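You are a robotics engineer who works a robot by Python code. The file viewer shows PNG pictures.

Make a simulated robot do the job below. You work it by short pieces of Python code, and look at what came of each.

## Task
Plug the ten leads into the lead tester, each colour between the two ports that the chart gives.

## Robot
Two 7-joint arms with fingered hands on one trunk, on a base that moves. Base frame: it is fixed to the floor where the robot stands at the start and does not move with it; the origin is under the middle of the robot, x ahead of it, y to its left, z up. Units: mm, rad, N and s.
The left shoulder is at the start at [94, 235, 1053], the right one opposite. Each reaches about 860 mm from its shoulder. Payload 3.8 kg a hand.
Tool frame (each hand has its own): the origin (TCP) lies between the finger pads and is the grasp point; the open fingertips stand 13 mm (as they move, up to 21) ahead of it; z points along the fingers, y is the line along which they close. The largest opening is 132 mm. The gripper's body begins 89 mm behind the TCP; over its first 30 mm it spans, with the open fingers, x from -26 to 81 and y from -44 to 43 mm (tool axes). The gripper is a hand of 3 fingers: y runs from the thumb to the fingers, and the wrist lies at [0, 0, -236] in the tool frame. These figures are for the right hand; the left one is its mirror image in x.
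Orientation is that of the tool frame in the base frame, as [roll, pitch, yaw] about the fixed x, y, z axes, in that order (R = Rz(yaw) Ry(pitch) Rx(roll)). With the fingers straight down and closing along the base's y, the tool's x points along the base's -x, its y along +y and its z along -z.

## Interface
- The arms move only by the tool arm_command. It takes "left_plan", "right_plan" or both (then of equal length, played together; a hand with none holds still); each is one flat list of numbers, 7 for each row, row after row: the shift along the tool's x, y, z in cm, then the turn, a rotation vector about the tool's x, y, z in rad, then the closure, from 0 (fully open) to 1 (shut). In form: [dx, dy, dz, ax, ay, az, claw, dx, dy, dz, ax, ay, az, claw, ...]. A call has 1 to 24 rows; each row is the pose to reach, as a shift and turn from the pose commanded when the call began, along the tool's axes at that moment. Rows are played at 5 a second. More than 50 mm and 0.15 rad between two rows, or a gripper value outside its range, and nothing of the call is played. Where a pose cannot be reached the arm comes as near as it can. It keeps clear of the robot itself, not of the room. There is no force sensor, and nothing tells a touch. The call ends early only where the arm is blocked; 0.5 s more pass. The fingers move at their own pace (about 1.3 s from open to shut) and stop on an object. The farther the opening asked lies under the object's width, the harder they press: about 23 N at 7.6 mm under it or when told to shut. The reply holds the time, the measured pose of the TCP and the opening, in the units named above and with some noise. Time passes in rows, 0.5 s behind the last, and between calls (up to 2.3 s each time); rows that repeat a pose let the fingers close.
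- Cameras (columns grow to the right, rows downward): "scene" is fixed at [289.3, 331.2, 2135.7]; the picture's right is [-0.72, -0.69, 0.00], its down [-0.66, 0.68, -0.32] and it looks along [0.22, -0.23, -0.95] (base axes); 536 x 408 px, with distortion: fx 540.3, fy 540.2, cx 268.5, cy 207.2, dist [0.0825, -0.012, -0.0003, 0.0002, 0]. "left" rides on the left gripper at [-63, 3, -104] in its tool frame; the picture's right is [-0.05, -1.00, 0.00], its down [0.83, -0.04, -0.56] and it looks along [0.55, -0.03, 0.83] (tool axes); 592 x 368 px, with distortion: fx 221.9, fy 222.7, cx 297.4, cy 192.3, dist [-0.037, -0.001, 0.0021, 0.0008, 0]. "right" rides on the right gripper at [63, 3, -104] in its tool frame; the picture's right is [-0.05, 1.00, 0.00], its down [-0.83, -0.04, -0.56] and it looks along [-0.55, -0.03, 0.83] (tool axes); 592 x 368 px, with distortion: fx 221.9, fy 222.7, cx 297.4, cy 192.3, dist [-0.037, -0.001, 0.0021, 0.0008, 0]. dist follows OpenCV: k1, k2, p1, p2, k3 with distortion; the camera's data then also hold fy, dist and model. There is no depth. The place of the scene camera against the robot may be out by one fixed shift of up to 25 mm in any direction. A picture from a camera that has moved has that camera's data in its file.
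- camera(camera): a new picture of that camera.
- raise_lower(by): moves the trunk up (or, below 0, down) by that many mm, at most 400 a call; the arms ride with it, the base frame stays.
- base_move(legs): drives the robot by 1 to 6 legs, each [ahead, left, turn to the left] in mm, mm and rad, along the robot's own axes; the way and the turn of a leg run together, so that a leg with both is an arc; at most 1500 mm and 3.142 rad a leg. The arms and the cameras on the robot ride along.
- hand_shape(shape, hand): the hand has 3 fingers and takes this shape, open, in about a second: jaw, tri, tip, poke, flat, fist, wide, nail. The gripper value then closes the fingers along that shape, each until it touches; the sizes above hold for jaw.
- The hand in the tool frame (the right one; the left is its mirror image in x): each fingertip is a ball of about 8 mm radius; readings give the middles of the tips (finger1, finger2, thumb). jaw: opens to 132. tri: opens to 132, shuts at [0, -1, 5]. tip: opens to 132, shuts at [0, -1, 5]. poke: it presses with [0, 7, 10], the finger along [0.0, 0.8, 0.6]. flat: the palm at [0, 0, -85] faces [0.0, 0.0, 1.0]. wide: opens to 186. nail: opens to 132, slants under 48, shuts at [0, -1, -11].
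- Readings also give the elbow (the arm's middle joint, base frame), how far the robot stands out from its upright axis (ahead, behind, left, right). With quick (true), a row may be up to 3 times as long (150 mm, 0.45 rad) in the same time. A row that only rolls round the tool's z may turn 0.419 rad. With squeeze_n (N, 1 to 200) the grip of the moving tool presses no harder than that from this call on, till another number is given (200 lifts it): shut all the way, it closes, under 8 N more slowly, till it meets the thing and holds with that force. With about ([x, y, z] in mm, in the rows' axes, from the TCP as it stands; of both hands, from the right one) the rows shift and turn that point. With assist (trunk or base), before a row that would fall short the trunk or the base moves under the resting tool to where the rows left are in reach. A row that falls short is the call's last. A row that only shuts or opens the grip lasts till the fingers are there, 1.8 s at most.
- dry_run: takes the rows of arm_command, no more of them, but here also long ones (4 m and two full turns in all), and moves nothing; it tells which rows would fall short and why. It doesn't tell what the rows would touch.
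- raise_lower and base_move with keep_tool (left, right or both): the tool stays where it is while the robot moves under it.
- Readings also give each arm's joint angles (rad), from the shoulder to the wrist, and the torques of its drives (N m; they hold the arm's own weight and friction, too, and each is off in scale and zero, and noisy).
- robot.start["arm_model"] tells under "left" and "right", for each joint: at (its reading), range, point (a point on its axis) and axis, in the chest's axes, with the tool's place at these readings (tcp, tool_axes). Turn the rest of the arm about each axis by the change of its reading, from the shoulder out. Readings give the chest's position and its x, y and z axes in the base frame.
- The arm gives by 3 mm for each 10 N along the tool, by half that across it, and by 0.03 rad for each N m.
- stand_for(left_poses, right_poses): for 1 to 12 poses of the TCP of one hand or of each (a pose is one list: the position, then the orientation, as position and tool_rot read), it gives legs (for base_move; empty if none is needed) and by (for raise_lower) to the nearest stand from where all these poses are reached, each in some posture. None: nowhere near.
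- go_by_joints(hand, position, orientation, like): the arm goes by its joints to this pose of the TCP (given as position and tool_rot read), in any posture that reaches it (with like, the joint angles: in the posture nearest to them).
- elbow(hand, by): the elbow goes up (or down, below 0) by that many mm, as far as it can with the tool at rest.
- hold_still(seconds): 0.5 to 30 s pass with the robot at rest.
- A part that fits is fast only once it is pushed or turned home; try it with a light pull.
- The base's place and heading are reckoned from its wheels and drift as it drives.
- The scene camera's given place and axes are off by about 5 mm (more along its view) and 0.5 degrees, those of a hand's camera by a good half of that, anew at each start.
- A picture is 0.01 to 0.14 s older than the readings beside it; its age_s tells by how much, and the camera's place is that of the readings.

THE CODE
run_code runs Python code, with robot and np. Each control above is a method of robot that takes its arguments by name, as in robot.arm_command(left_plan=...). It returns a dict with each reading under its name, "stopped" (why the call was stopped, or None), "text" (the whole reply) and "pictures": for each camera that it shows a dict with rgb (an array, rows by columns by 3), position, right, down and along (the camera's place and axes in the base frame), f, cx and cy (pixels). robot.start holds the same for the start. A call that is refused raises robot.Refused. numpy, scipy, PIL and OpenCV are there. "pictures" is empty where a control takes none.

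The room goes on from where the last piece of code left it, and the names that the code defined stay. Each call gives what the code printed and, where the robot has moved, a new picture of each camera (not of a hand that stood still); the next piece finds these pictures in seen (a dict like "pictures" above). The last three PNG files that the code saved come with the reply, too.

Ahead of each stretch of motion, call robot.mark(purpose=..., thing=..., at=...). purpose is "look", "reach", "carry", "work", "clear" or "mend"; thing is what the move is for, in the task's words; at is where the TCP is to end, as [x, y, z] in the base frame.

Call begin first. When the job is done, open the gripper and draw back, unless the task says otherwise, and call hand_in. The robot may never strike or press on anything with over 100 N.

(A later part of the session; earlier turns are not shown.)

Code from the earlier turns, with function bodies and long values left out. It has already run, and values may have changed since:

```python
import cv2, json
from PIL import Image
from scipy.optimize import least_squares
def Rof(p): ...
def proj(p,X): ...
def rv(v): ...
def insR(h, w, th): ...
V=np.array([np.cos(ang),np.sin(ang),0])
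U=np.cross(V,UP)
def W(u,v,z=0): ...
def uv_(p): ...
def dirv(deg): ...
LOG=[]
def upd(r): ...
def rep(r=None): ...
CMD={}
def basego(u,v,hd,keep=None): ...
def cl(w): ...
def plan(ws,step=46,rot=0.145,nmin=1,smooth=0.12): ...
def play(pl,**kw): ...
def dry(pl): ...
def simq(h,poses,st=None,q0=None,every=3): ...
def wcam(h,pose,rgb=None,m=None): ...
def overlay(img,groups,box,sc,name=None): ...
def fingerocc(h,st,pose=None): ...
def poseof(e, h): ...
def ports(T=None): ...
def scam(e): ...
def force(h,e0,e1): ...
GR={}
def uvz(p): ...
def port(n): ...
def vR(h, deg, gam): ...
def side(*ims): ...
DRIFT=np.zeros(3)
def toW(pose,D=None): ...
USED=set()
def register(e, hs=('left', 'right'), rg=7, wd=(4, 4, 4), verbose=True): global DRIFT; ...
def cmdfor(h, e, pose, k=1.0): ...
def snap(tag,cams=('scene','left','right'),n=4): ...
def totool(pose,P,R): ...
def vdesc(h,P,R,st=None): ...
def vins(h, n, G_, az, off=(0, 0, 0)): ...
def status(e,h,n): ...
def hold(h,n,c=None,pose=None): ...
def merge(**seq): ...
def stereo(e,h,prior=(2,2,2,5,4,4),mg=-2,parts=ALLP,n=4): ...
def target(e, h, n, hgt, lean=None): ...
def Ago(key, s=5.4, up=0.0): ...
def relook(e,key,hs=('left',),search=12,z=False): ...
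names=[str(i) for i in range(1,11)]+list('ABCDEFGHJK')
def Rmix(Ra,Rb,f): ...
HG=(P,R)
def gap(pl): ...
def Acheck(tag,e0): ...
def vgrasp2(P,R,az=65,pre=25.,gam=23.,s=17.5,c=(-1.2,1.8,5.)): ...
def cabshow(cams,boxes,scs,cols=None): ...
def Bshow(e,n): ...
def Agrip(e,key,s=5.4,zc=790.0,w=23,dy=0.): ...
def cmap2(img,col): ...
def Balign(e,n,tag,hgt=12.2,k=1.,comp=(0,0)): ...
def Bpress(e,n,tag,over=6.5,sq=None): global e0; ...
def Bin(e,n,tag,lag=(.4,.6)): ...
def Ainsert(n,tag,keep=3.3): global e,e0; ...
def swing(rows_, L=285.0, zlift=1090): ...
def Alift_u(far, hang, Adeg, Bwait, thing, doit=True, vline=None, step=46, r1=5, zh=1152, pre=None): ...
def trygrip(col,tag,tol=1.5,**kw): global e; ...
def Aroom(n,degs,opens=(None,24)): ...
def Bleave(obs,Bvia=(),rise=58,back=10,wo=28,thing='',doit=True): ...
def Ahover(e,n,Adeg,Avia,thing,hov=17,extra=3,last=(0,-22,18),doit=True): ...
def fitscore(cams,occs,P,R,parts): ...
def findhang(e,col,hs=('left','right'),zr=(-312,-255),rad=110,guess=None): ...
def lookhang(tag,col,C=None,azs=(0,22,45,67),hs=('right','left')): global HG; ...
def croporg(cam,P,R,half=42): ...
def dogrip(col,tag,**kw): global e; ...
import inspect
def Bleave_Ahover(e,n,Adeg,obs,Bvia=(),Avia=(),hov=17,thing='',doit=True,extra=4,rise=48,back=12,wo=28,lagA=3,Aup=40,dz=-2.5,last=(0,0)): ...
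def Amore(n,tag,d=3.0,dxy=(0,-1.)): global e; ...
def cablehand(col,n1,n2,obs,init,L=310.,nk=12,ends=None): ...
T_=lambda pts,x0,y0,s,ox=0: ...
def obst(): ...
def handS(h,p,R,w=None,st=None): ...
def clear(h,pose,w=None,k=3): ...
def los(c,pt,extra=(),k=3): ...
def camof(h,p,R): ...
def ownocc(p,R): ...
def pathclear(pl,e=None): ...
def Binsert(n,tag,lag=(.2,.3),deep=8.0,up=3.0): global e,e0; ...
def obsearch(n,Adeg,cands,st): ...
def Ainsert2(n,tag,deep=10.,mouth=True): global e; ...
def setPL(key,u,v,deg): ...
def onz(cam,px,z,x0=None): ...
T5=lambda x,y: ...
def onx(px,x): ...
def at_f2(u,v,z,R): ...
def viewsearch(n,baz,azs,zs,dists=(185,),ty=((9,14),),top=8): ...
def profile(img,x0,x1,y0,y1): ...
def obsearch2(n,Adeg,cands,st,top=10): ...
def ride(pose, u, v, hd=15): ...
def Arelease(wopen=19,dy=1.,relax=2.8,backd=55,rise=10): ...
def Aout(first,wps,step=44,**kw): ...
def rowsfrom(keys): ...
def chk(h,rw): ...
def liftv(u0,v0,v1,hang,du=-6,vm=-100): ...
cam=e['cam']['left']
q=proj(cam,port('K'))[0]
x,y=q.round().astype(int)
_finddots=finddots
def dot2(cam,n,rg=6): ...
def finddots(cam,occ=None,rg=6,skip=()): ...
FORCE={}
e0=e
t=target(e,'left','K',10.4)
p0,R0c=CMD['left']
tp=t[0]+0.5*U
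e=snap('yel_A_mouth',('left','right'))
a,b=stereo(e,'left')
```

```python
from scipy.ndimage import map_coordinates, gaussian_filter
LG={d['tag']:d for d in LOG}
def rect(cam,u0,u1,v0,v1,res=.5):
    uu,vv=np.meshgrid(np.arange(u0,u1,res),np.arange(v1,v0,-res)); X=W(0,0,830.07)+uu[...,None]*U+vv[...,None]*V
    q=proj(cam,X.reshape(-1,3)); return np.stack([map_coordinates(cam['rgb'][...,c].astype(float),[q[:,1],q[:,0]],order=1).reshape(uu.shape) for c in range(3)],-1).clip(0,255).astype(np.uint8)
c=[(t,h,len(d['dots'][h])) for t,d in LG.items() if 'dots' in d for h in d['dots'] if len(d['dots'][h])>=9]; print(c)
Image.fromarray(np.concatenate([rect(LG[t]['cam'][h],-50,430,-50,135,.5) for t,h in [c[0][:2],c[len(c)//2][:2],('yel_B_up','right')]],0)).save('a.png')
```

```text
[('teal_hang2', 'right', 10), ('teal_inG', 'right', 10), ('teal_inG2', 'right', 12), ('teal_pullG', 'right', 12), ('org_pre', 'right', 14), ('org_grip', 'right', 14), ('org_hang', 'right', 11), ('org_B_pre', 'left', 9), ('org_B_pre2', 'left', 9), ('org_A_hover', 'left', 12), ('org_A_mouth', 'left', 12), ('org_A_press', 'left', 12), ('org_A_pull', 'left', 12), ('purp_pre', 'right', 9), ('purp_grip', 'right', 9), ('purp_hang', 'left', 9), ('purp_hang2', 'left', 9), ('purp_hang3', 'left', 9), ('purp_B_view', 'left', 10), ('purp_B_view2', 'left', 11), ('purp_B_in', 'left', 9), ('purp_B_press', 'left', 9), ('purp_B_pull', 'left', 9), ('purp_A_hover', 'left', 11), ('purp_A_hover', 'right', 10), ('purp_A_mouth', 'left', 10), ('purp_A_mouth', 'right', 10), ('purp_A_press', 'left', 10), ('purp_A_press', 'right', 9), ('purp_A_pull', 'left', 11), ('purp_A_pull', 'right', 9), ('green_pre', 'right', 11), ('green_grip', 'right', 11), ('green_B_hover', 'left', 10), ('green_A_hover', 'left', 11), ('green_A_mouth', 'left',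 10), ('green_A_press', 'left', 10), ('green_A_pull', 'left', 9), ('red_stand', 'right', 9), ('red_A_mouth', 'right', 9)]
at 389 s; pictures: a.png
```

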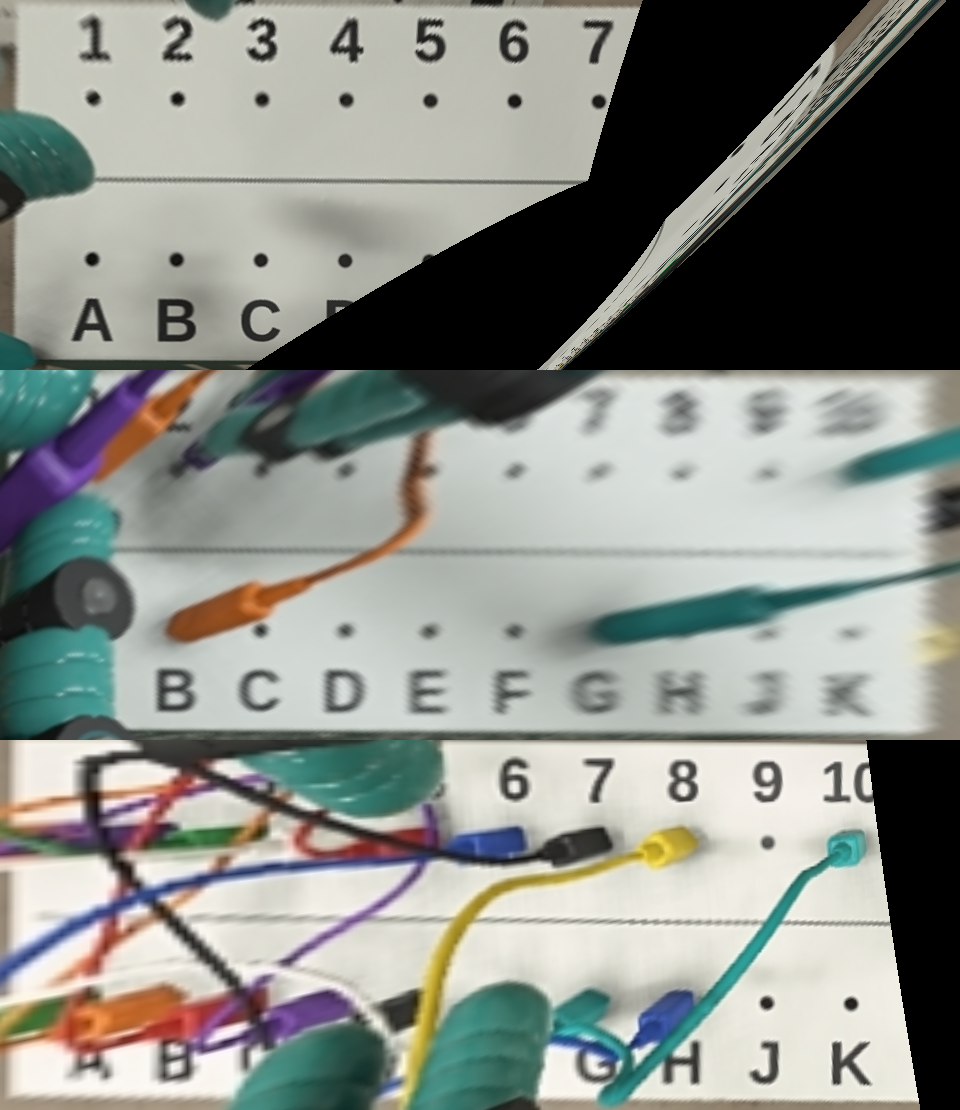

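```python
LABC={n:port(n)+(-29.5 if n.isalpha() else 29)*V for n in names}
gu,gv=np.meshgrid(np.arange(-19,19.01,.5),np.arange(15,-15.01,-.5)); GRID=gu[...,None]*U+gv[...,None]*V
def dens(cam,c):
    J=np.c_[(proj(cam,c+U)-proj(cam,c))[0],(proj(cam,c+V)-proj(cam,c))[0]]; return np.linalg.svd(J)[1]
def infront(cam,c):
    x=(c-cam['position'])@Rof(cam); return x[2]>20 and np.hypot(x[0],x[1])/x[2]<1.75
def patch(cam,c):
    q=proj(cam,(c+GRID).reshape(-1,3)); H_,W_=cam['rgb'].shape[:2]
    ins=((q[:,0]>1)&(q[:,0]<W_-2)&(q[:,1]>1)&(q[:,1]<H_-2)).reshape(gu.shape)
    I=np.stack([map_coordinates(cam['rgb'][...,k].astype(float),[q[:,1],q[:,0]],order=1).reshape(gu.shape) for k in range(3)],-1); return I,ins
from scipy.ndimage import grey_closing
TPL={}
for n in names:
    c=LABC[n]; S=[]
    for d in LOG:
        if 'dots' not in d: continue
        for h in d['dots']:
            cam=d['cam'][h]
            if len(d['dots'][h])<4 or not infront(cam,c): continue
            s=dens(cam,c)[1]
            if s<.42: continue
            I,ins=patch(cam,c)
            if not ins.all(): continue
            sat=(I.max(2)-I.min(2))/(I.max(2)+15); g=I.mean(2); bg=gaussian_filter(grey_closing(g,size=(17,17)),3)
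            if np.percentile(sat,99.5)>.17 or bg.min()<.6*bg.max(): continue
            S.append((s,1-g/bg))
    S.sort(key=lambda x:-x[0]); S=S[:9]
    if S: TPL[n]=np.median([x[1] for x in S],0); print(n,len(S),round(S[0][0],2),round(S[-1][0],2),end=' | ')
Image.fromarray((255-255*np.clip(np.concatenate([np.concatenate([TPL.get(n,gu*0) for n in names[k:k+10]],1) for k in(0,10)],0),0,1)).astype(np.uint8)).resize((1540,244)).save('a.png')
```

```text
1 3 0.52 0.52 | 2 7 0.46 0.43 | 3 8 0.56 0.43 | 4 9 0.65 0.42 | 5 9 0.67 0.45 | 6 9 0.71 0.56 | 7 6 0.65 0.42 | 8 9 1.31 0.51 | 9 9 1.83 0.59 | 10 1 1.1 1.1 | A 9 1.55 0.96 | B 9 1.55 0.97 | C 9 1.56 0.67 | D 9 1.54 0.8 | E 9 1.38 1.02 | F 9 1.59 1.22 | G 9 1.48 0.95 | H 9 1.18 1.17 | J 9 1.34 1.08 | K 9 1.43 1.12 |
at 389 s; pictures: a.png
```

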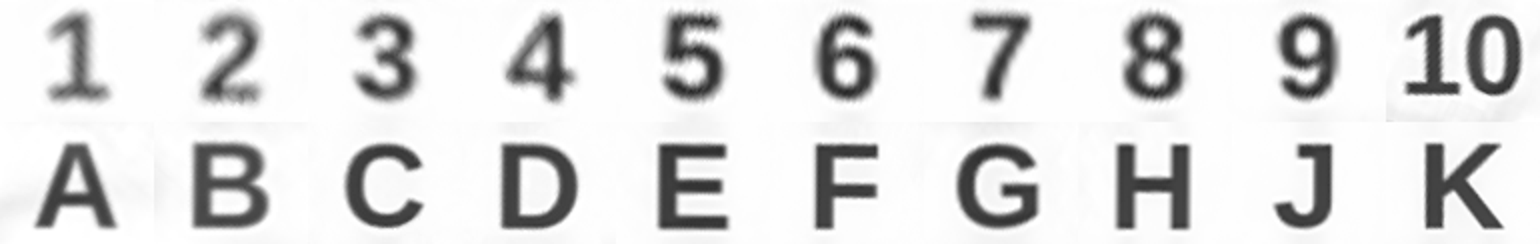

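```python
from scipy.ndimage import binary_dilation
from scipy.optimize import minimize
def findlabs(cam,occ=(),rg=4,ns=None):
    img=cam['rgb'].astype(float); g=img.mean(2); sat=(img.max(2)-img.min(2))/(img.max(2)+15); bad=sat>.2; H_,W_=g.shape
    m=np.zeros(g.shape,np.uint8)
    for c,r in occ:
        if infront(cam,c):
            q=proj(cam,c)[0]; cv2.circle(m,(int(round(q[0])),int(round(q[1]))),int(r*cam['f']/np.linalg.norm(c-cam['position'])*1.12+1),1,-1)
    bad=binary_dilation(bad,iterations=2)|(m>0); out={}
    for n in (ns or TPL):
        c=LABC[n]
        if not infront(cam,c): continue
        s=dens(cam,c)
        if s[1]<.3: continue
        q=proj(cam,(c+GRID[::2,::2]).reshape(-1,3)); ok=(q[:,0]>rg+1)&(q[:,0]<W_-2-rg)&(q[:,1]>rg+1)&(q[:,1]<H_-2-rg)
        ok&=map_coordinates(bad.astype(float),[q[:,1],q[:,0]],order=1)<.1
        T=gaussian_filter(TPL[n],max(.1,1./s[1]-.6))[::2,::2].ravel()
        if (T*ok).sum()<.7*T.sum(): continue
        B=np.c_[np.ones(ok.sum()),gu[::2,::2].ravel()[ok],gv[::2,::2].ravel()[ok]]; Pj=lambda y:y-B@np.linalg.lstsq(B,y,rcond=None)[0]
        t=Pj(np.log(1-.95*T[ok].clip(0,.9))); t/=np.linalg.norm(t); qq=q[ok]
        def sc(d):
            y=Pj(np.log(map_coordinates(g,[qq[:,1]+d[1],qq[:,0]+d[0]],order=1)+8)); return -(y@t)/(np.linalg.norm(y)+1e-9)
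        d0=min(([dx,dy] for dx in np.arange(-rg,rg+.1,1.) for dy in np.arange(-rg,rg+.1,1.)),key=sc)
        o=minimize(sc,d0,method='Nelder-Mead',options=dict(xatol=.02,fatol=1e-5,initial_simplex=[d0,np.add(d0,[.5,0]),np.add(d0,[0,.5])]))
        if -o.fun>.85: out[n]=proj(cam,c)[0]+o.x
    return out
def register(e,hs=('left','right'),rg=7,wd=(4,4,4),verbose=True,skip=()):
    global DRIFT
    hs=[h for h in hs if h in e]; p0={h:poseof(e,h) for h in hs}; x=np.r_[DRIFT,np.zeros(6*len(hs))]; D0=DRIFT.copy(); sk=[names.index(n) for n in set(USED)|set(skip)|set(SKIP)]
    def hp(x,i):
        p,R=toW(p0[hs[i]],x[:3]); y=x[3+6*i:9+6*i]; return p+y[:3],rv(y[3:]/1000)@R
    for it,r_ in enumerate((rg,3,2)):
        cams=[wcam(h,hp(x,i),e[h]['rgb']) for i,h in enumerate(hs)]; occ=[fingerocc(h,e['st'],hp(x,i)) for i,h in enumerate(hs)]
        dots=[finddots(c,o,r_,sk) for c,o in zip(cams,occ)]
        if it<2: labs=[findlabs(c,sum(occ,[]),min(r_,6)) for c in cams]
        X=[np.array([ports()[k] for k in d]+[LABC[n] for n in l]).reshape(-1,3) for d,l in zip(dots,labs)]; Q=[np.array(list(d.values())+list(l.values())).reshape(-1,2) for d,l in zip(dots,labs)]
        def f(x):
            rr=[(proj(wcam(h,hp(x,i)),X[i])-Q[i]).ravel()/.25 for i,h in enumerate(hs) if len(X[i])]
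            rr=np.concatenate(rr) if rr else np.zeros(0); rr=np.sign(rr)*(np.sqrt(2*(np.sqrt(1+rr**2)-1)) if it<1 else np.sqrt(2*np.log1p(rr**2/2)))
            return np.r_[rr,(x[:3]-D0)/wd,(x[3:].reshape(-1,6)/[1,1,1,3,3,3]).ravel()]
        x=least_squares(f,x).x
    DRIFT=x[:3].copy(); e['W']={h:hp(x,i) for i,h in enumerate(hs)}; e['dots']=dict(zip(hs,dots)); e['labs']=dict(zip(hs,labs))
    e['cam']={h:wcam(h,e['W'][h],e[h]['rgb']) for h in hs}
    if verbose:
        print('drift',DRIFT)
        for i,h in enumerate(hs):
            rs=proj(e['cam'][h],X[i])-Q[i] if len(X[i]) else np.zeros((1,2))
            print(' ',h,[names[k] for k in dots[i]],'labels',list(labs[i]),'corr',x[3+6*i:9+6*i].round(1),'res',np.linalg.norm(rs,axis=1).round(1))
SKIP=set(); DRIFT=np.array([-0.95,-7.02,-4.33])
for t in('yel_B_up','yel_A_hover'): register(LG[t])
SKIP={'K'}; register(e); a,b=stereo(e,'left'); status(e,'left','K')
```

```text
drift [-1.42 -6.8  -2.78]
  left ['9', 'K'] labels ['9', 'D', 'E', 'K'] corr [-0.2  0.2  0.1  0.9  0.4 -0.5] res [0.  0.2 0.2 0.  0.  0.1]
  right ['9', 'J', 'K'] labels ['6', '7', '8', '9', 'H', 'J', 'K'] corr [ 0.2 -0.2 -0.7  0.3  0.5  1.6] res [0.4 0.3 0.4 0.1 0.1 0.1 0.1 0.2 0.2 0.1]
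drift [-1.71 -6.87 -2.94]
  left [] labels ['G', 'K'] corr [-0.3  0.1  0.1  0.3  0.1 -0.1] res [0. 0.]
  right ['K'] labels ['10', 'K'] corr [ 0.3 -0.1 -0.2 -0.2  0.4 -0.4] res [0.5 0.  0.2]
drift [-2.15 -7.06 -1.49]
  left [] labels ['6', 'G', 'K'] corr [-0.2  0.2  1.   1.2  0.3  1. ] res [0.1 0.1 0. ]
  right [] labels ['10'] corr [ 0.1 -0.2 -0.1 -0.2  0.  -0.3] res [0.]
{'rms': 0.61, 'n': 204, 'sd': array([0.09, 0.05, 0.11, 0.48, 0.18, 0.11]), 'score': [0.72, 0.72, 0.72, 0.72], 'tipspread': array([0., 0., 0., 0.])}
port K face u,v,z [ 0.9  0.  10.7] tip [ 0.8 -0.5  1. ] lean 2.8
at 389 s; pictures: none, as the robot has not moved
```

```python
print(Ainsert2('K','yel_A',deep=9.5,mouth=False)); SKIP=set()
```

```text
left rows 7 err [-0.8 -2.   9.5] [ -8. -14.  -1.]
yel_A_press cmd z 838.2 z 848.5 force [-0.5  3.  14.1] [[-12.5, 10.8, 5.3], [12.8, 10.8, 5.3], [0.3, -13.5, 2.9]]
port K face u,v,z [ 0.2 -0.2 -0.9] tip [  0.2  -0.6 -10.7] lean 1.9
seat K ('left', 'right') height 0.2 +-0.2 others [np.float64(0.2), np.float64(0.8), np.float64(6.2)] play [0.1 0.2] lean [0.6 0.7] roll -0.2 score 0.74
left rows 2 err [-1.2 -1.4 -2.1] [4. 6. 2.]
yel_A_pull cmd z 851.8 z 850.0 force [-1.   0.4 -5.3] w 11.0
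port K face u,v,z [-0.5 -0.6  0.4] tip [-0.6 -1.1 -9.4] lean 3.0
seat K ('left', 'right') height 0.3 +-0.2 others [np.float64(0.3)] play [-0.3  0.2] lean [0.2 0.3] roll 0.7 score 0.72
True
at 391 s; pictures: scene, left, a.png
```

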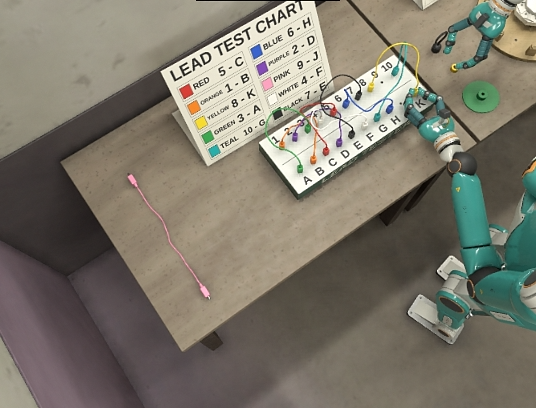

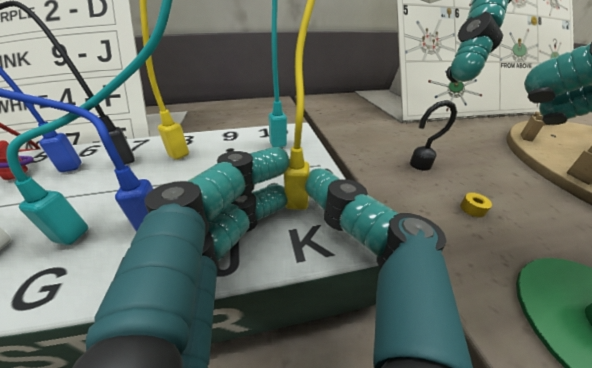

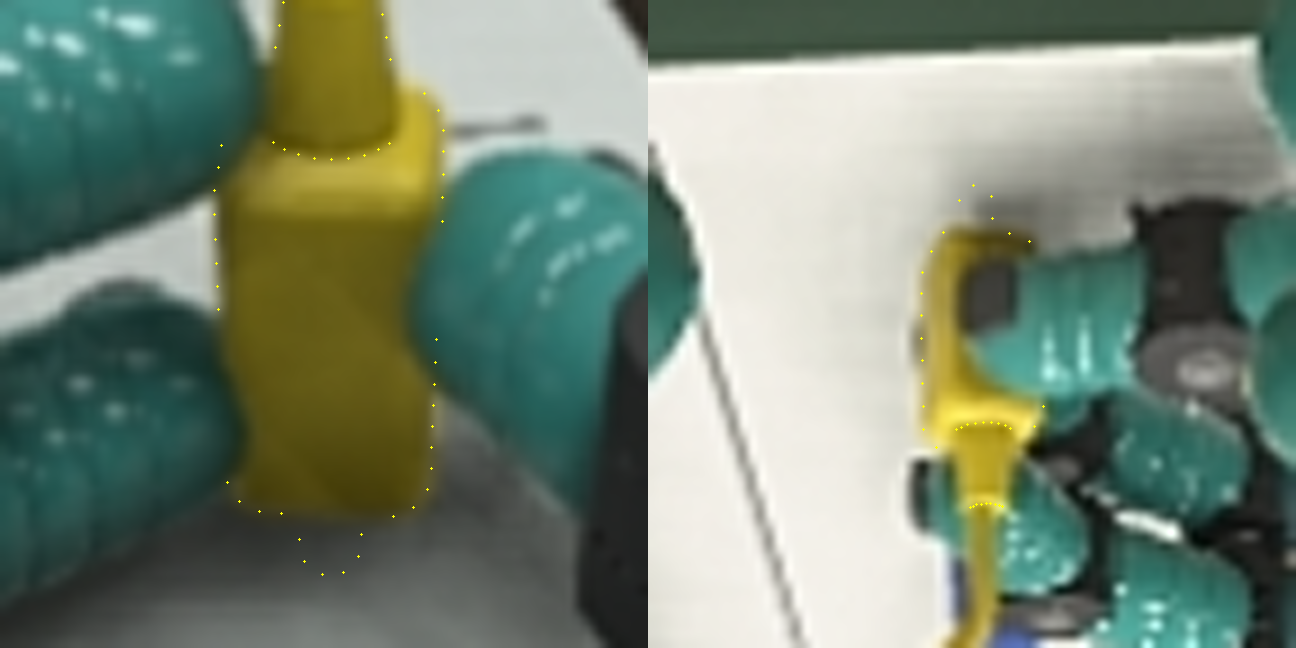

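```python
PB=(195,-520,15)
h=ride(cmdfor('left',e,Ago('pink_n',5.2,up=48),k=0),*PB); print(uvz(h[0]))
first,bk=Arelease(wopen=26,dy=0,relax=3.2); Rc=bk[1]
ra=Aout(first,[bk,(W(250,-100,895),Rmix(Rc,h[1],.25),cl(26)),(h[0]+70*U+[0,0,45],Rmix(Rc,h[1],.92),cl(27)),(h[0],h[1],cl(27))],step=47,smooth=.06)
Bw=(W(408,-112,897),vR('right',74,26),cl(36)); rb=plan({'right':[(W(470,-70,900),Rmix(CMD['right'][1],Bw[1],.6),cl(36)),Bw]},nmin=7)['right']
pl=merge(left=ra,right=hold('right',7)+rb); print(gap(pl)); pathclear(pl); simq('left',ra,every=5); print([uvz(x[0]).round().astype(int).tolist() for x in ra]); dry(pl)
```

```text
[-203.74 -104.33  843.2 ]
[ 76.  76.  77.  90. 118. 151. 185. 219. 245. 270. 290. 305. 332. 370. 414. 456. 493. 515. 523.]
left -13p-K 2K 6K 31 51 66 81 86 85 85 77 81 85 97 110 128 148 161 165
right 102 102 102 102 102 102 102 102 102 102 97 90 90 90 90 90 90 90 90
   left 0 [ 0.36 -0.1  -0.63  1.66 -0.73 -0.39  2.19] 0.000 [ 176. -496.  833.]
   left 5 [ 0.31  0.17 -0.71  2.18 -0.35 -0.94  2.01] 0.000 [  93. -526.  829.]
   left 10 [ 0.58  0.46 -0.14  2.26  0.49 -1.76  1.83] 0.000 [ -18. -449.  880.]
   left 15 [ 0.9   0.79 -0.05  1.5   0.79 -2.01  1.52] 0.000 [-105. -391.  991.]
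   left 18 [ 1.    0.83 -0.14  1.12  0.74 -1.89  1.33] 0.000 [-109. -373. 1016.]
[[363, -2, 849], [363, -2, 849], [360, -13, 851], [351, -42, 857], [325, -66, 868], [291, -82, 880], [256, -95, 891], [215, -100, 894], [171, -101, 894], [127, -101, 893], [83, -102, 892], [39, -102, 891], [-5, -103, 890], [-49, -103, 890], [-93, -104, 889], [-136, -104, 883], [-174, -104, 862], [-196, -104, 848], [-204, -104, 843]]
dry 19 rows: every row is in reach
at 391 s; pictures: scene
```

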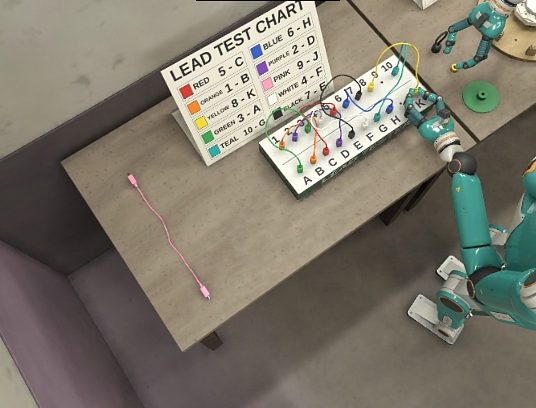

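```python
ra=Aout(first,[bk,(W(250,-100,895),Rmix(Rc,h[1],.22),cl(26)),(h[0]+70*U+[0,0,45],Rmix(Rc,h[1],.82),cl(27)),(h[0],h[1],cl(27))],step=47,smooth=.06)
pl=merge(left=ra,right=hold('right',7)+rb)
if dry(pl):
    robot.mark(purpose='reach',thing='pink lead',at=[float(x) for x in Ago('pink_n',5.2,up=48)[0]])
    r=play(pl); rep()
    if not r['stopped']:
        r=basego(*PB); print(r['stopped']); rep()
e=snap('pink_A_above'); register(e,rg=9,wd=(8,8,8)); e0=e
im=relook(e,'pink_n',search=20); Image.fromarray(im).save('a.png')
```

```text
dry 19 rows: every row is in reach
left rows 19 err [-0.1 -0.9  1.2] [-4.  5. -1.]
right rows 19 err [ 0.7  0.5 -0.2] [2. 3. 5.]
left uvz [-202.9 -104.2  844.4] w 26.9 q [ 1.03  0.92 -0.33  1.1   0.92 -1.81  1.4 ] elb [-123. -379. 1037.]
right uvz [ 407.4 -111.4  896.8] w 35.4 q [ 1.26  1.34 -1.11  2.35  1.3  -1.02 -1.26] elb [ 805. -171. 1147.]
base uv [ 376. -523.] hd 14.9 chest [26.3, -384.0, 1156.7] out [648.0, 280.0, 521.0, 570.0]
None
left uvz [-382.8 -100.4  842.8] w 26.9 q [ 1.03  0.92 -0.33  1.1   0.92 -1.81  1.4 ] elb [-302. -376. 1038.]
right uvz [ 227.  -107.8  897.8] w 35.4 q [ 1.26  1.34 -1.11  2.35  1.3  -1.02 -1.26] elb [ 622. -165. 1146.]
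base uv [ 196. -521.] hd 15.0 chest [64.0, -208.6, 1155.1] out [648.0, 280.0, 521.0, 569.0]
drift [-2.13 -4.49 -3.18]
  left [] labels [] corr [ 0. -0.  0.  0. -0. -0.] res [0.]
  right ['J'] labels ['C', 'F', 'G', 'H'] corr [-0.   0.  -0.3  0.2  0.3  0.1] res [0.  0.  0.1 0.  0. ]
pink_n [-376.  -118.4] 178.3 {'rms': 0.58, 'n': 111, 'sd': array([0.14, 0.12, 0.17])} in tool [14.5 -4.7 55.8]
at 399 s; pictures: scene, right, left, a.png
```

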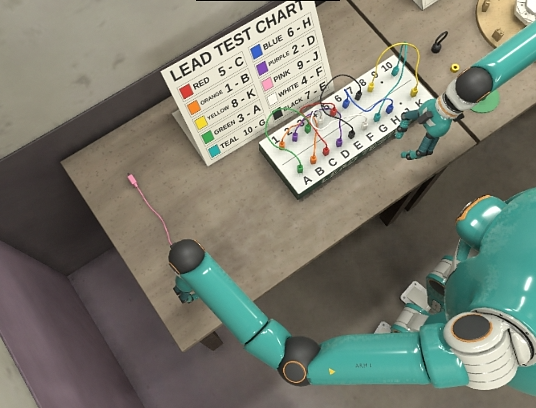

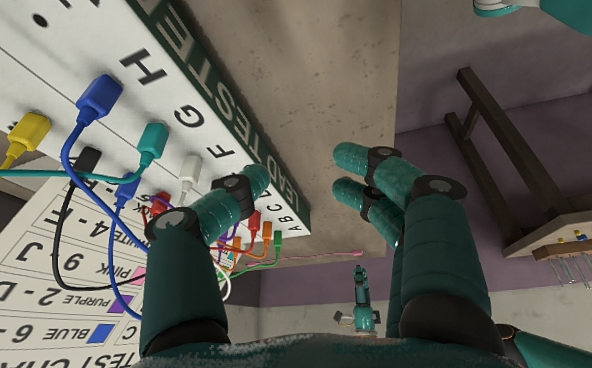

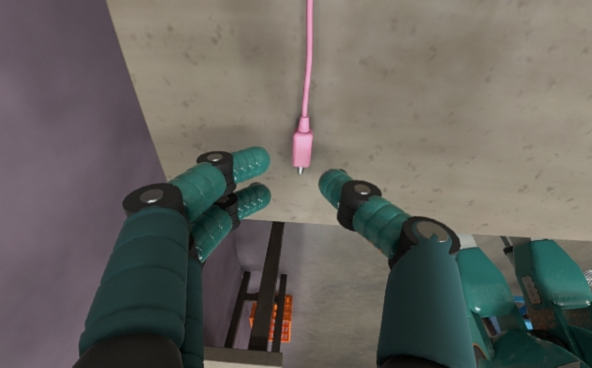

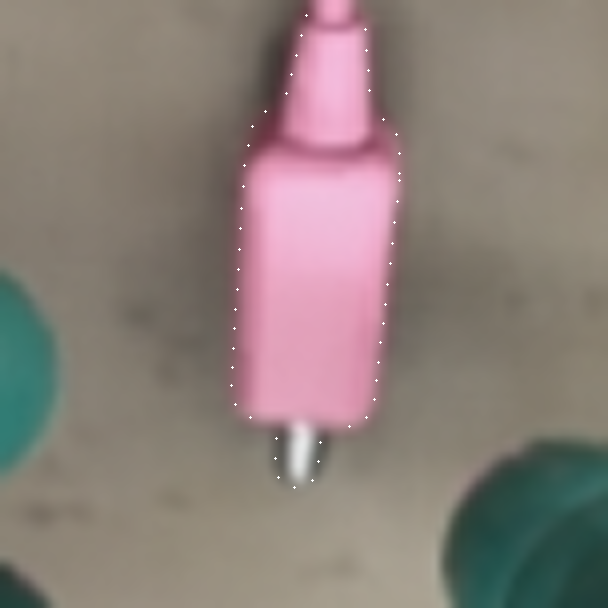

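```python
Agrip(e,'pink_n',s=5.7,w=23,dy=0,zc=791); e=Acheck('pink_A_grip',e0)
```

```text
left rows 6 err [ 0.  -1.   3.3] [-5. -5.  1.]
force [-1.4 -1.9  7.5]
left gam -87.8 side -6.4 | f1 [-33.3  -9.5   2.5] f2 [-10.9 -11.5   4.4] th [-19.4  13.9   2.5] | tip [30.4 -4.   8.9] {'rms': 0.76, 'n': 133, 'sd': array([0.57, 0.1 , 0.74, 0.76, 0.45, 0.13]), 'score': [0.54, 0.54, 0.42, 0.4], 'tipspread': array([0. , 0.2, 5. , 5. ])}
tilt 2.1 yaw 6.4 roll 5.3 | f1 [-33.3  -9.5   2.5] f2 [-10.9 -11.5   4.4] th [-19.4  13.9   2.5] | tip [30.4 -4.   8.9] [20.6 -2.9  8.6] [[-11.3, 10.4, 5.8], [11.3, 10.1, 4.9], [0.0, -14.3, 4.0]]
at 401 s; pictures: scene, left, a.png
```

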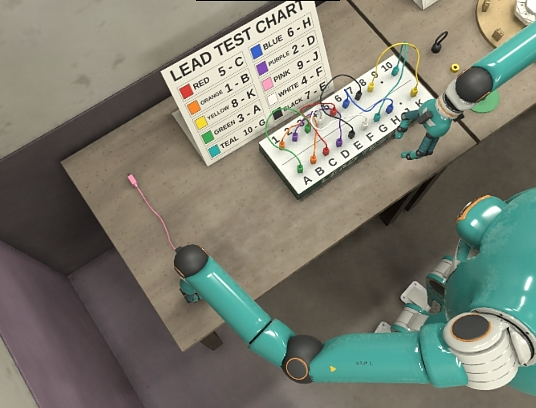

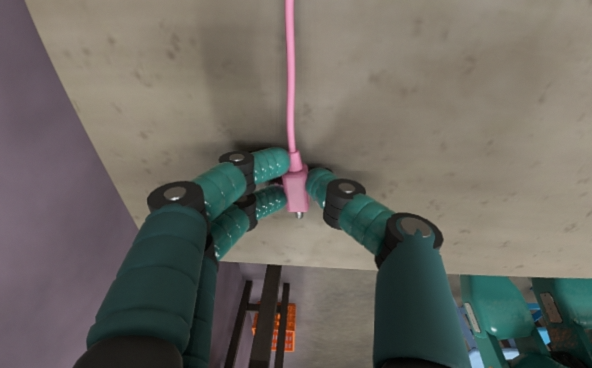

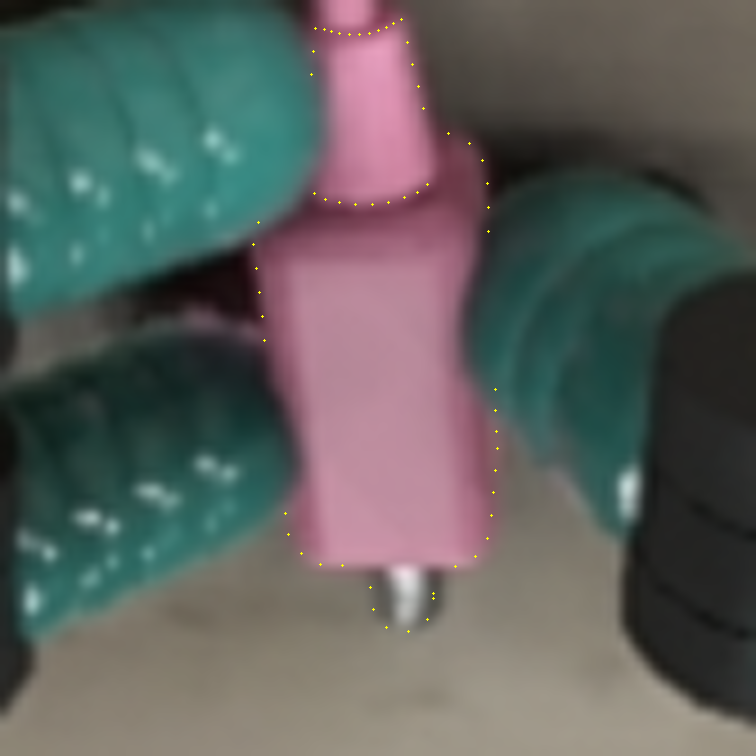

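```python
p0,R0c=CMD['left']; u0,v0=uv_(p0); fr=lambda d,t:insR('left',dirv(d),np.radians(t)); Rmid=fr(-10,28); pe=W(145,-88,1152)-45*dirv(-85); ue,ve=uv_(pe)
ra=rowsfrom([(0,p0,R0c),(1,p0+[0,0,13],R0c),(2,p0+[0,0,44],Rmix(R0c,Rmid,.1)),(6,W(u0+8,-72,1005),Rmix(R0c,Rmid,.58)),(8,W(u0+26,-55,1062),Rmix(R0c,Rmid,.8)),(10,W(u0+56,-52,1100),Rmid),
  (12,W(u0+100,-62,1128),fr(-18,22)),(14,W(u0+165,-84,1152),fr(-30,17)),(17,W(u0+300,-108,1160),fr(-52,12)),(20,W(ue-58,-106,1156),fr(-73,9)),(22,W(ue-14,ve-5,1153),fr(-82,8)),(24,pe,fr(-85,8))])
chk('left',ra); pl={'left':ra}; simq('left',ra,every=4); print([uvz(x[0]).round().astype(int).tolist() for x in ra]); print(gap(pl).min()); dry(pl)
```

```text
steps [13, 31, 40, 46, 46, 40, 33, 29, 25, 24, 25, 28, 34, 38, 43, 48, 46, 45, 44, 35, 27, 18, 10, 5] rot max 0.138
   left 0 [ 0.99  0.88 -0.34  1.06  0.89 -1.73  1.36] 0.000 [-295. -378. 1022.]
   left 4 [ 0.81  1.06  0.05  1.52  1.13 -1.64  1.41] 0.000 [-336. -448. 1039.]
   left 8 [ 0.72  0.99  0.32  1.74  1.22 -1.41  1.4 ] 0.000 [-330. -463. 1015.]
   left 12 [ 0.69  0.89  0.44  1.92  1.43 -1.35  1.32] 0.000 [-313. -459.  987.]
   left 16 [ 0.78  0.71  0.32  2.07  1.68 -1.37  1.24] 0.000 [-275. -415.  960.]
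   left 20 [ 0.98  0.48  0.01  1.92  1.78 -1.38  1.06] 0.000 [-206. -335.  958.]
   left 23 [ 1.06  0.41 -0.05  1.79  1.83 -1.43  0.96] 0.000 [-182. -311.  967.]
[[-381, -100, 804], [-381, -100, 835], [-381, -97, 875], [-379, -90, 921], [-377, -81, 966], [-373, -72, 1005], [-366, -62, 1036], [-355, -55, 1062], [-342, -53, 1083], [-325, -52, 1100], [-306, -55, 1115], [-281, -62, 1128], [-252, -72, 1142], [-216, -84, 1152], [-174, -94, 1156], [-127, -103, 1159], [-81, -108, 1160], [-37, -110, 1159], [7, -109, 1158], [42, -106, 1156], [68, -101, 1154], [86, -97, 1153], [96, -94, 1152], [100, -92, 1152]]
164.0
dry 24 rows: every row is in reach
at 401 s; pictures: scene
```

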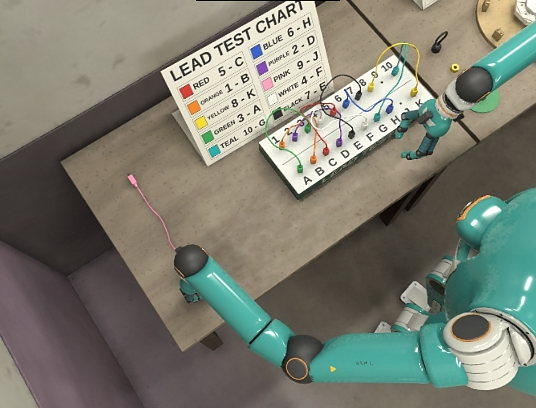

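```python
robot.mark(purpose='carry',thing='pink lead',at=[float(x) for x in W(280,-95,1152)]); r=play(pl); rep()
e=snap('pink_lifted')
```

```text
left rows 24 err [-0.9  0.5 -0.2] [0. 2. 7.]
left uvz [  99.8  -92.9 1151.8] w 8.3 q [ 1.05  0.41 -0.05  1.79  1.82 -1.43  0.96] elb [-182. -312.  966.]
right uvz [ 227.  -107.7  897.8] w 35.4 q [ 1.26  1.34 -1.11  2.35  1.3  -1.02 -1.26] elb [ 622. -165. 1146.]
base uv [ 195. -521.] hd 15.0 chest [64.2, -208.6, 1154.9] out [535.0, 280.0, 376.0, 570.0]
at 407 s; pictures: scene, left
```

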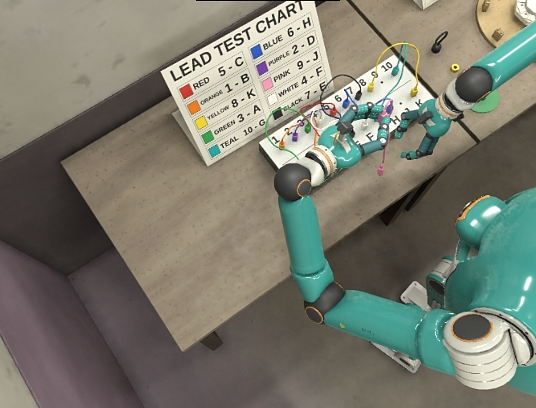

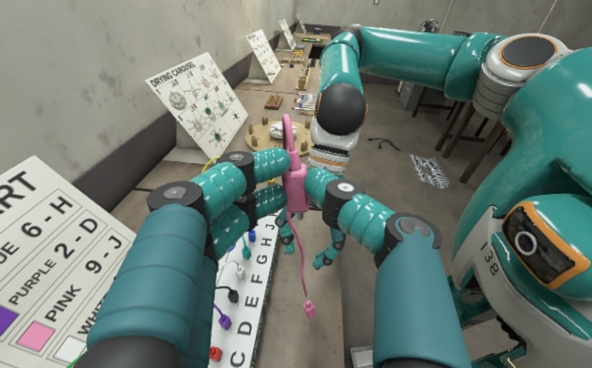

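```python
r=basego(378,-524,15); print(r['stopped']); rep()
e=snap('pink_base'); register(e,rg=9,wd=(8,8,8))
LG={d['tag']:d for d in LOG}; e1=LG['yel_A_pull']; e2=LG['pink_A_above']
Image.fromarray(side(cv2.resize(e1['right']['rgb'][190:345,200:330],None,fx=4,fy=4,interpolation=cv2.INTER_CUBIC),cv2.resize(e2['scene']['rgb'][30:130,350:440],None,fx=7,fy=7,interpolation=cv2.INTER_CUBIC),cv2.resize(e['right']['rgb'][150:368,40:300],None,fx=3,fy=3,interpolation=cv2.INTER_CUBIC))).save('b.png')
```

```text
None
left uvz [ 279.2  -96.1 1151.2] w 8.3 q [ 1.05  0.41 -0.05  1.79  1.82 -1.43  0.96] elb [  -3. -317.  965.]
right uvz [ 404.6 -111.3  899.1] w 35.4 q [ 1.26  1.34 -1.11  2.35  1.3  -1.02 -1.26] elb [ 800. -169. 1148.]
base uv [ 379. -524.] hd 15.2 chest [26.2, -383.9, 1156.6] out [535.0, 280.0, 376.0, 570.0]
drift [-2.05 -6.48 -1.54]
  left ['J'] labels ['H', 'J', 'K'] corr [ 0.   0.1  0.3 -0.2 -0.2 -0.2] res [0.1 0.1 0.1 0.2]
  right ['9'] labels ['9', 'K'] corr [-0.  -0.1 -0.6 -0.3  1.4  0.4] res [0.1 0.1 0. ]
at 413 s; pictures: scene, right, left, b.png
```

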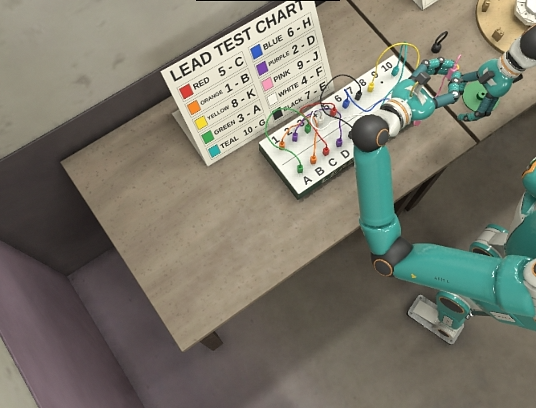

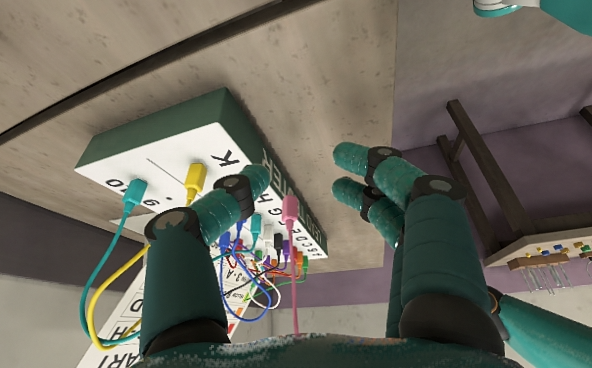

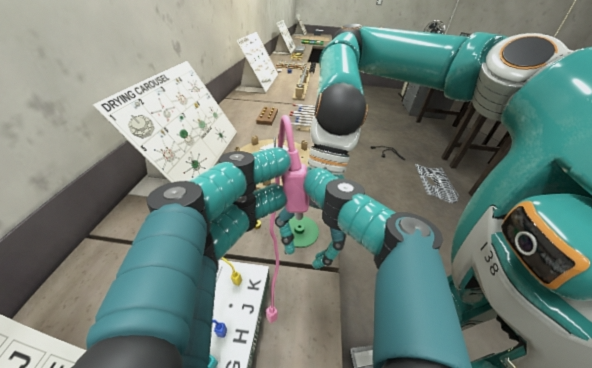

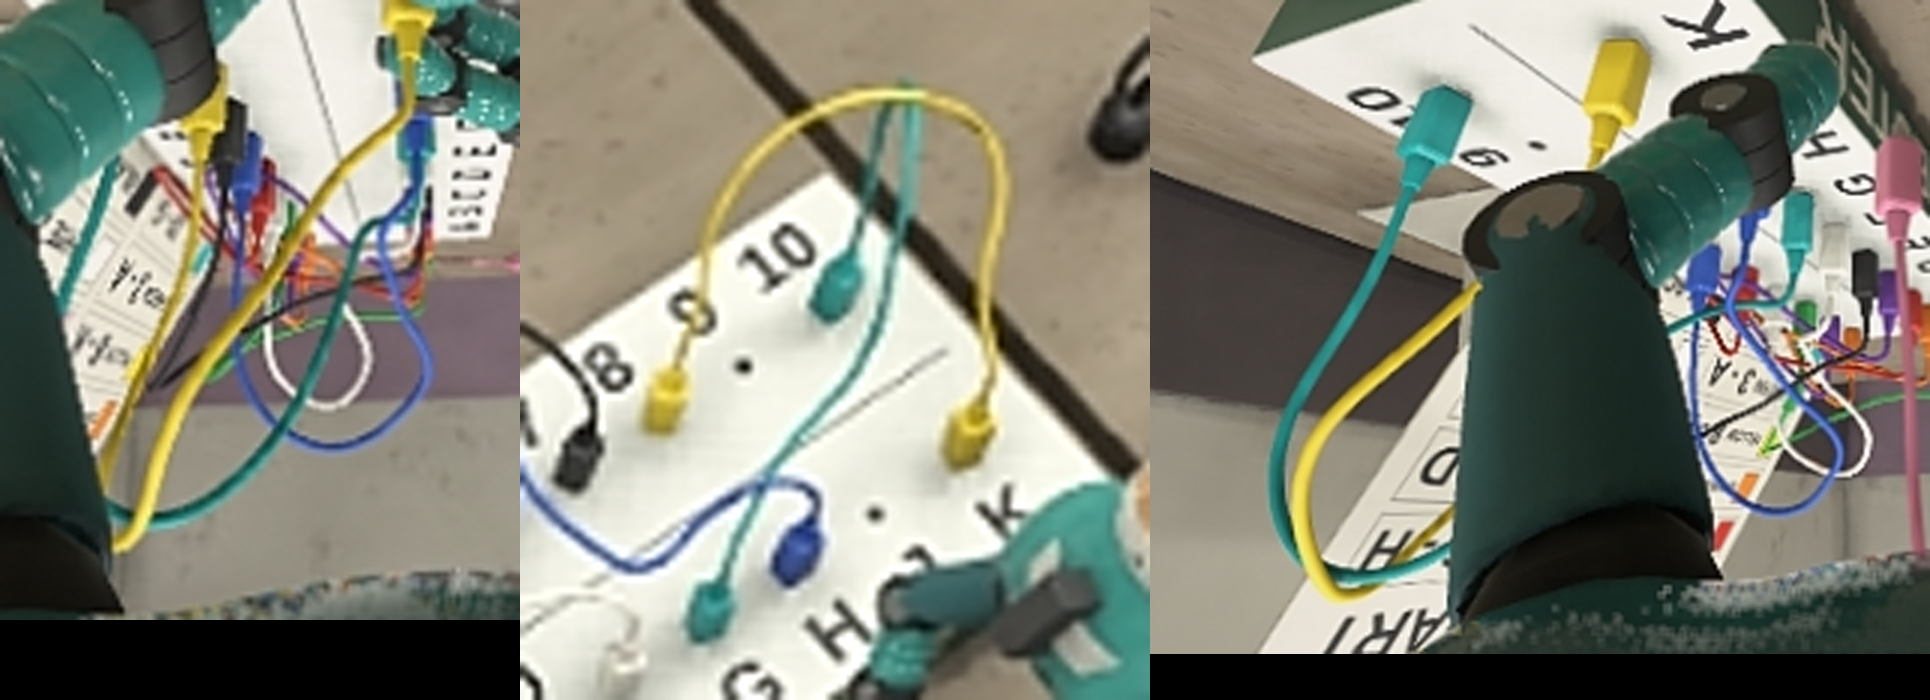

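```python
cablehand('yel','8','K',[(e1['cam']['right'],T_([(410,90),(385,130),(330,185),(280,270),(215,365),(165,445),(145,520),(120,548),(200,170),(195,220),(165,310),(130,400),(108,480)],200,190,4)),
 (scam(e2),T_([(680,360),(700,290),(712,220),(750,160),(820,110),(890,93),(955,108),(998,160),(995,230),(985,310),(990,370)],350,30,7,520)),
 (e['cam']['right'],T_([(1478,288),(1400,350),(1335,410),(1302,480),(1305,555),(1335,595),(1380,588),(1420,545),(1450,510)],40,150,3,1150)),
 (e1['cam']['left'],[(296,135),(297,90),(303,30),(310,0),(165,110),(152,70),(144,20),(143,0)])],[(295,95,920),(325,95,975),(370,70,975),(385,40,925),(378,12,892)])
cablehand('teal','10','G',[(e1['cam']['right'],T_([(410,200),(365,235),(335,320),(295,410),(240,485),(180,520),(115,510),(112,170),(90,240),(65,300)],200,190,4)),
 (scam(e2),T_([(725,570),(760,490),(830,400),(880,310),(905,210),(912,110),(890,105),(872,200),(855,250)],350,30,7,520)),
 (e['cam']['right'],T_([(1405,200),(1365,280),(1310,370),(1280,450),(1280,520),(1310,565),(1380,577),(1445,553),(1670,328),(1720,310),(1785,300)],40,150,3,1150)),
 (e1['cam']['left'],[(25,165),(25,148),(55,128),(100,100),(140,60),(165,0),(277,105),(275,50),(274,0)])],[(378,90,920),(370,85,970),(345,50,970),(320,30,925),(265,12,892)])
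Image.fromarray(cabshow([e1['cam']['right'],scam(e2),e['cam']['right']],[(200,190,330,345),(350,30,440,130),(40,150,300,368)],[3,5,2],['teal','yel'])).save('a.png')
for az in (0,20,40,55,70,85,100,110,120):
    t=vins('right','9',GR['right'],az,(0,0,0)); print(az,clear('right',t),'los',los(camof('right',*t),port('9'),k=2))
```

```text
yel cost 11 [[292, 84, 868], [294, 84, 896], [297, 92, 925], [306, 98, 952], [327, 95, 976], [352, 83, 988], [379, 68, 978], [395, 55, 954], [390, 39, 928], [380, 24, 904], [376, 7, 882]]
teal cost 18 [[376, 84, 868], [378, 85, 897], [380, 91, 926], [379, 94, 957], [367, 77, 980], [348, 54, 975], [334, 38, 952], [323, 29, 926], [303, 24, 904], [278, 19, 890], [254, 9, 879]]
0 [(-26.0, 'teal'), (-21.0, 'yel'), (-19.0, '10')] los [(34.0, '8'), (36.0, '10')]
20 [(-30.0, 'yel'), (-27.0, 'teal'), (-6.0, '8')] los [(34.0, '8'), (35.0, '10')]
40 [(-30.0, 'yel'), (-26.0, 'teal'), (-2.0, '8')] los [(-9.0, 'yel'), (29.0, '10')]
55 [(-26.0, 'yel'), (-23.0, 'teal'), (4.0, '8')] los [(22.0, '10'), (28.0, 'teal')]
70 [(-20.0, 'yel'), (-18.0, 'teal'), (10.0, '8')] los [(11.0, 'teal'), (17.0, '10')]
85 [(-16.0, 'yel'), (-11.0, 'teal'), (17.0, '8')] los [(4.0, 'teal'), (16.0, '10')]
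100 [(-14.0, 'yel'), (-6.0, 'teal'), (21.0, '10')] los [(21.0, '10'), (24.0, 'teal')]
110 [(-13.0, 'yel'), (-4.0, 'teal'), (16.0, '10')] los [(26.0, '10'), (33.0, 'teal')]
120 [(-12.0, 'yel'), (-2.0, 'teal'), (10.0, '10')] los [(30.0, '10'), (34.0, '8')]
at 413 s; pictures: a.png
```

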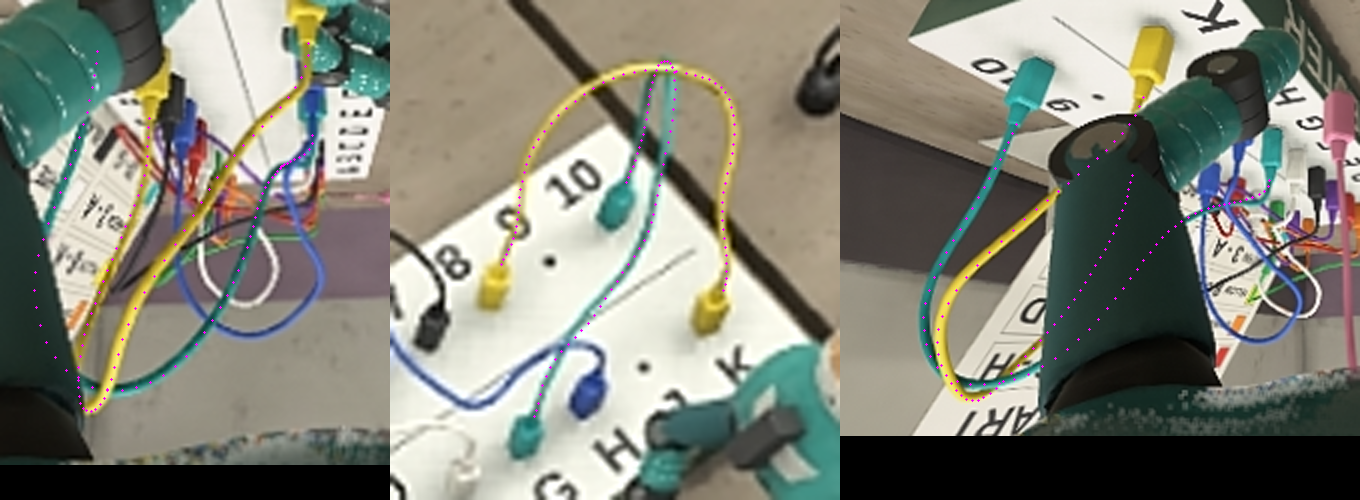

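```python
e=lookhang('pink_hang','pink')
upd(robot.hold_still(seconds=1.3)); Hp=HG; e=lookhang('pink_hang2','pink'); print(np.linalg.norm(HG[0]-Hp[0]))
```

```text
hang guess [321. -79. 866.] score 0.87
face [320.6 -77.1 851.6] lean 3.2 to 101, face az 41.1 {'rms': 0.44, 'n': 115, 'sd': array([0.22, 0.13, 0.17, 1.24, 0.53, 0.38])}
hang guess [321. -79. 866.] score 0.89
face [323.7 -80.5 851.1] lean 2.2 to -174, face az 42.2 {'rms': 0.47, 'n': 120, 'sd': array([0.2 , 0.12, 0.18, 1.2 , 0.54, 0.37])}
4.585078047177962
at 415 s; pictures: scene, a.png
```

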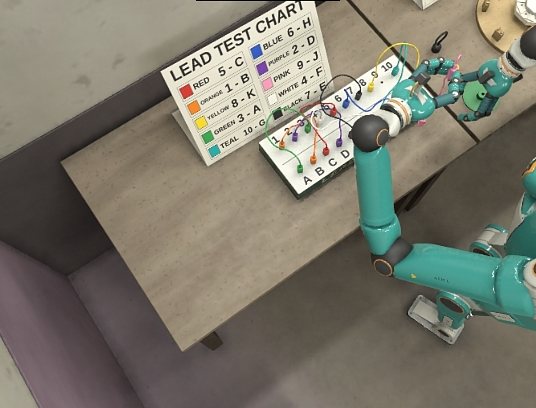

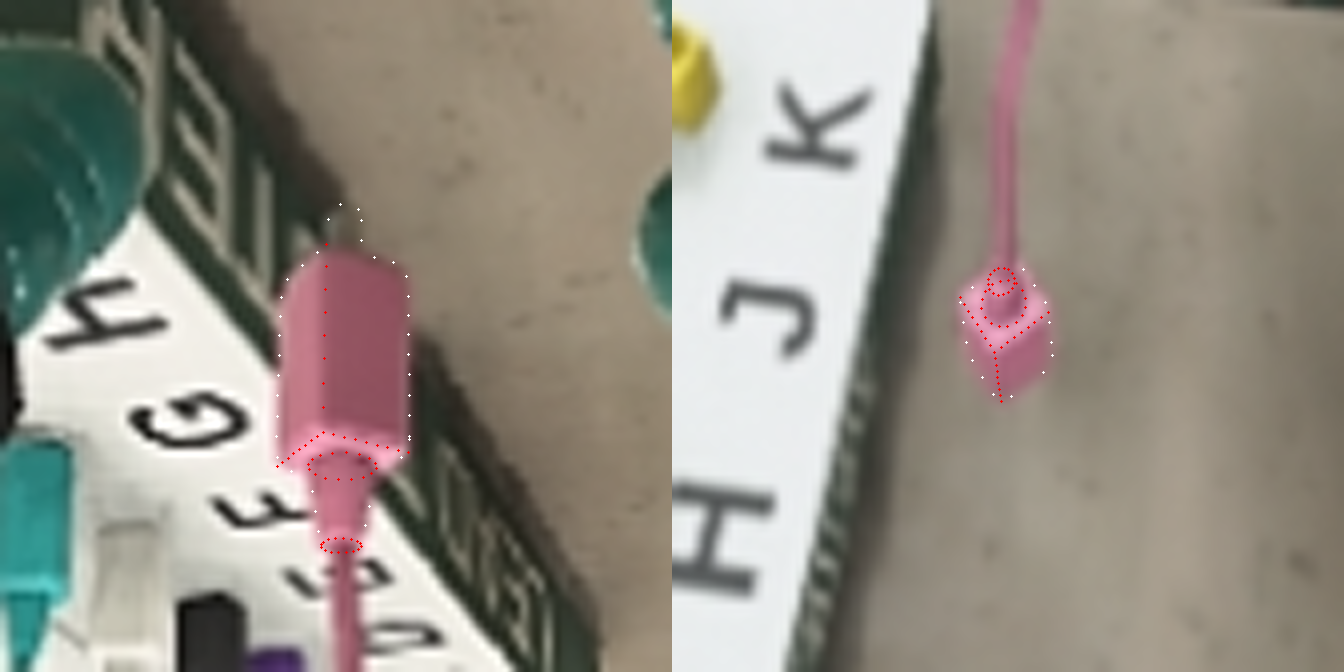

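```python
Hp=HG; e=lookhang('pink_hang3','pink'); print(np.linalg.norm(HG[0]-Hp[0]))
gk=dict(az=100,pre=-24,gam=21,s=17.5,c=(2.4,1.8,5))
pc,Rc=cmdfor('right',e,vgrasp2(*HG,**gk))
pl=plan({'right':[(pc+Rc@[34,0,-19],Rc,cl(34)),(pc,Rc,cl(27))]},step=26,nmin=5,smooth=.2)
print([(x[1].T@(HG[0]-17*HG[1][:,0]-x[0])).round().tolist() for x in pl['right']]); pathclear(pl); print(gap(pl)); simq('right',pl['right'],every=30)
if dry(pl):
    robot.mark(purpose='reach',thing='pink lead, free plug',at=[float(x) for x in pc]); play(pl,squeeze_n=15)
    e=lookhang('pink_hang4','pink',C=HG[0]-14*HG[1][:,0]); Gh=totool(e['W']['right'],*HG); print(vdesc('right',*Gh,e['st']),(Gh[0]-17.5*Gh[1][:,0]).round(1),[round(float(np.degrees(np.arctan2(n[0],n[1]))),1) for n in (Gh[1][:,1],Gh[1][:,2])])
```

```text
hang guess [321. -79. 866.] score 0.88
face [323.7 -80.4 851.1] lean 2.2 to -178, face az 42.4 {'rms': 0.47, 'n': 120, 'sd': array([0.2 , 0.12, 0.17, 1.19, 0.53, 0.36])}
0.04628764198237242
grasp az 108
[[-62.0, -10.0, 63.0], [-55.0, -12.0, 55.0], [-45.0, -11.0, 45.0], [-37.0, -8.0, 36.0], [-29.0, -2.0, 28.0], [-15.0, 3.0, 18.0], [2.0, 5.0, 8.0], [9.0, 5.0, 4.0]]
right 82 69 53 40 31 37 42 41
[160. 154. 144. 133. 119.  99.  81.  74.]
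   right 0 [ 1.28  1.33 -1.12  2.33  1.32 -1.02 -1.31] 0.000 [ 797. -164. 1148.]
   right 7 [ 1.44  0.95 -1.2   1.83  1.62 -1.18 -2.06] 0.000 [ 686. -107. 1119.]
dry 8 rows: every row is in reach
right rows 8 err [ 0.4 -0.1 -0.7] [ 2.  4. -3.]
face [324.3 -82.  851.3] lean 2.0 to 147, face az 41.3 {'rms': 0.59, 'n': 161, 'sd': array([0.24, 0.23, 0.09, 0.48, 0.18, 0.43])}
gam 20.1 side -0.9 | f1 [-15.7  -1.4 -18.8] f2 [-23.4  19.3 -10.4] th [-19.1  -8.6  24.5] | tip [11.8  3.3 31.2] [2.4 3.8 5.5] [-65.4, -157.8]
at 417 s; pictures: scene, right, a.png
```

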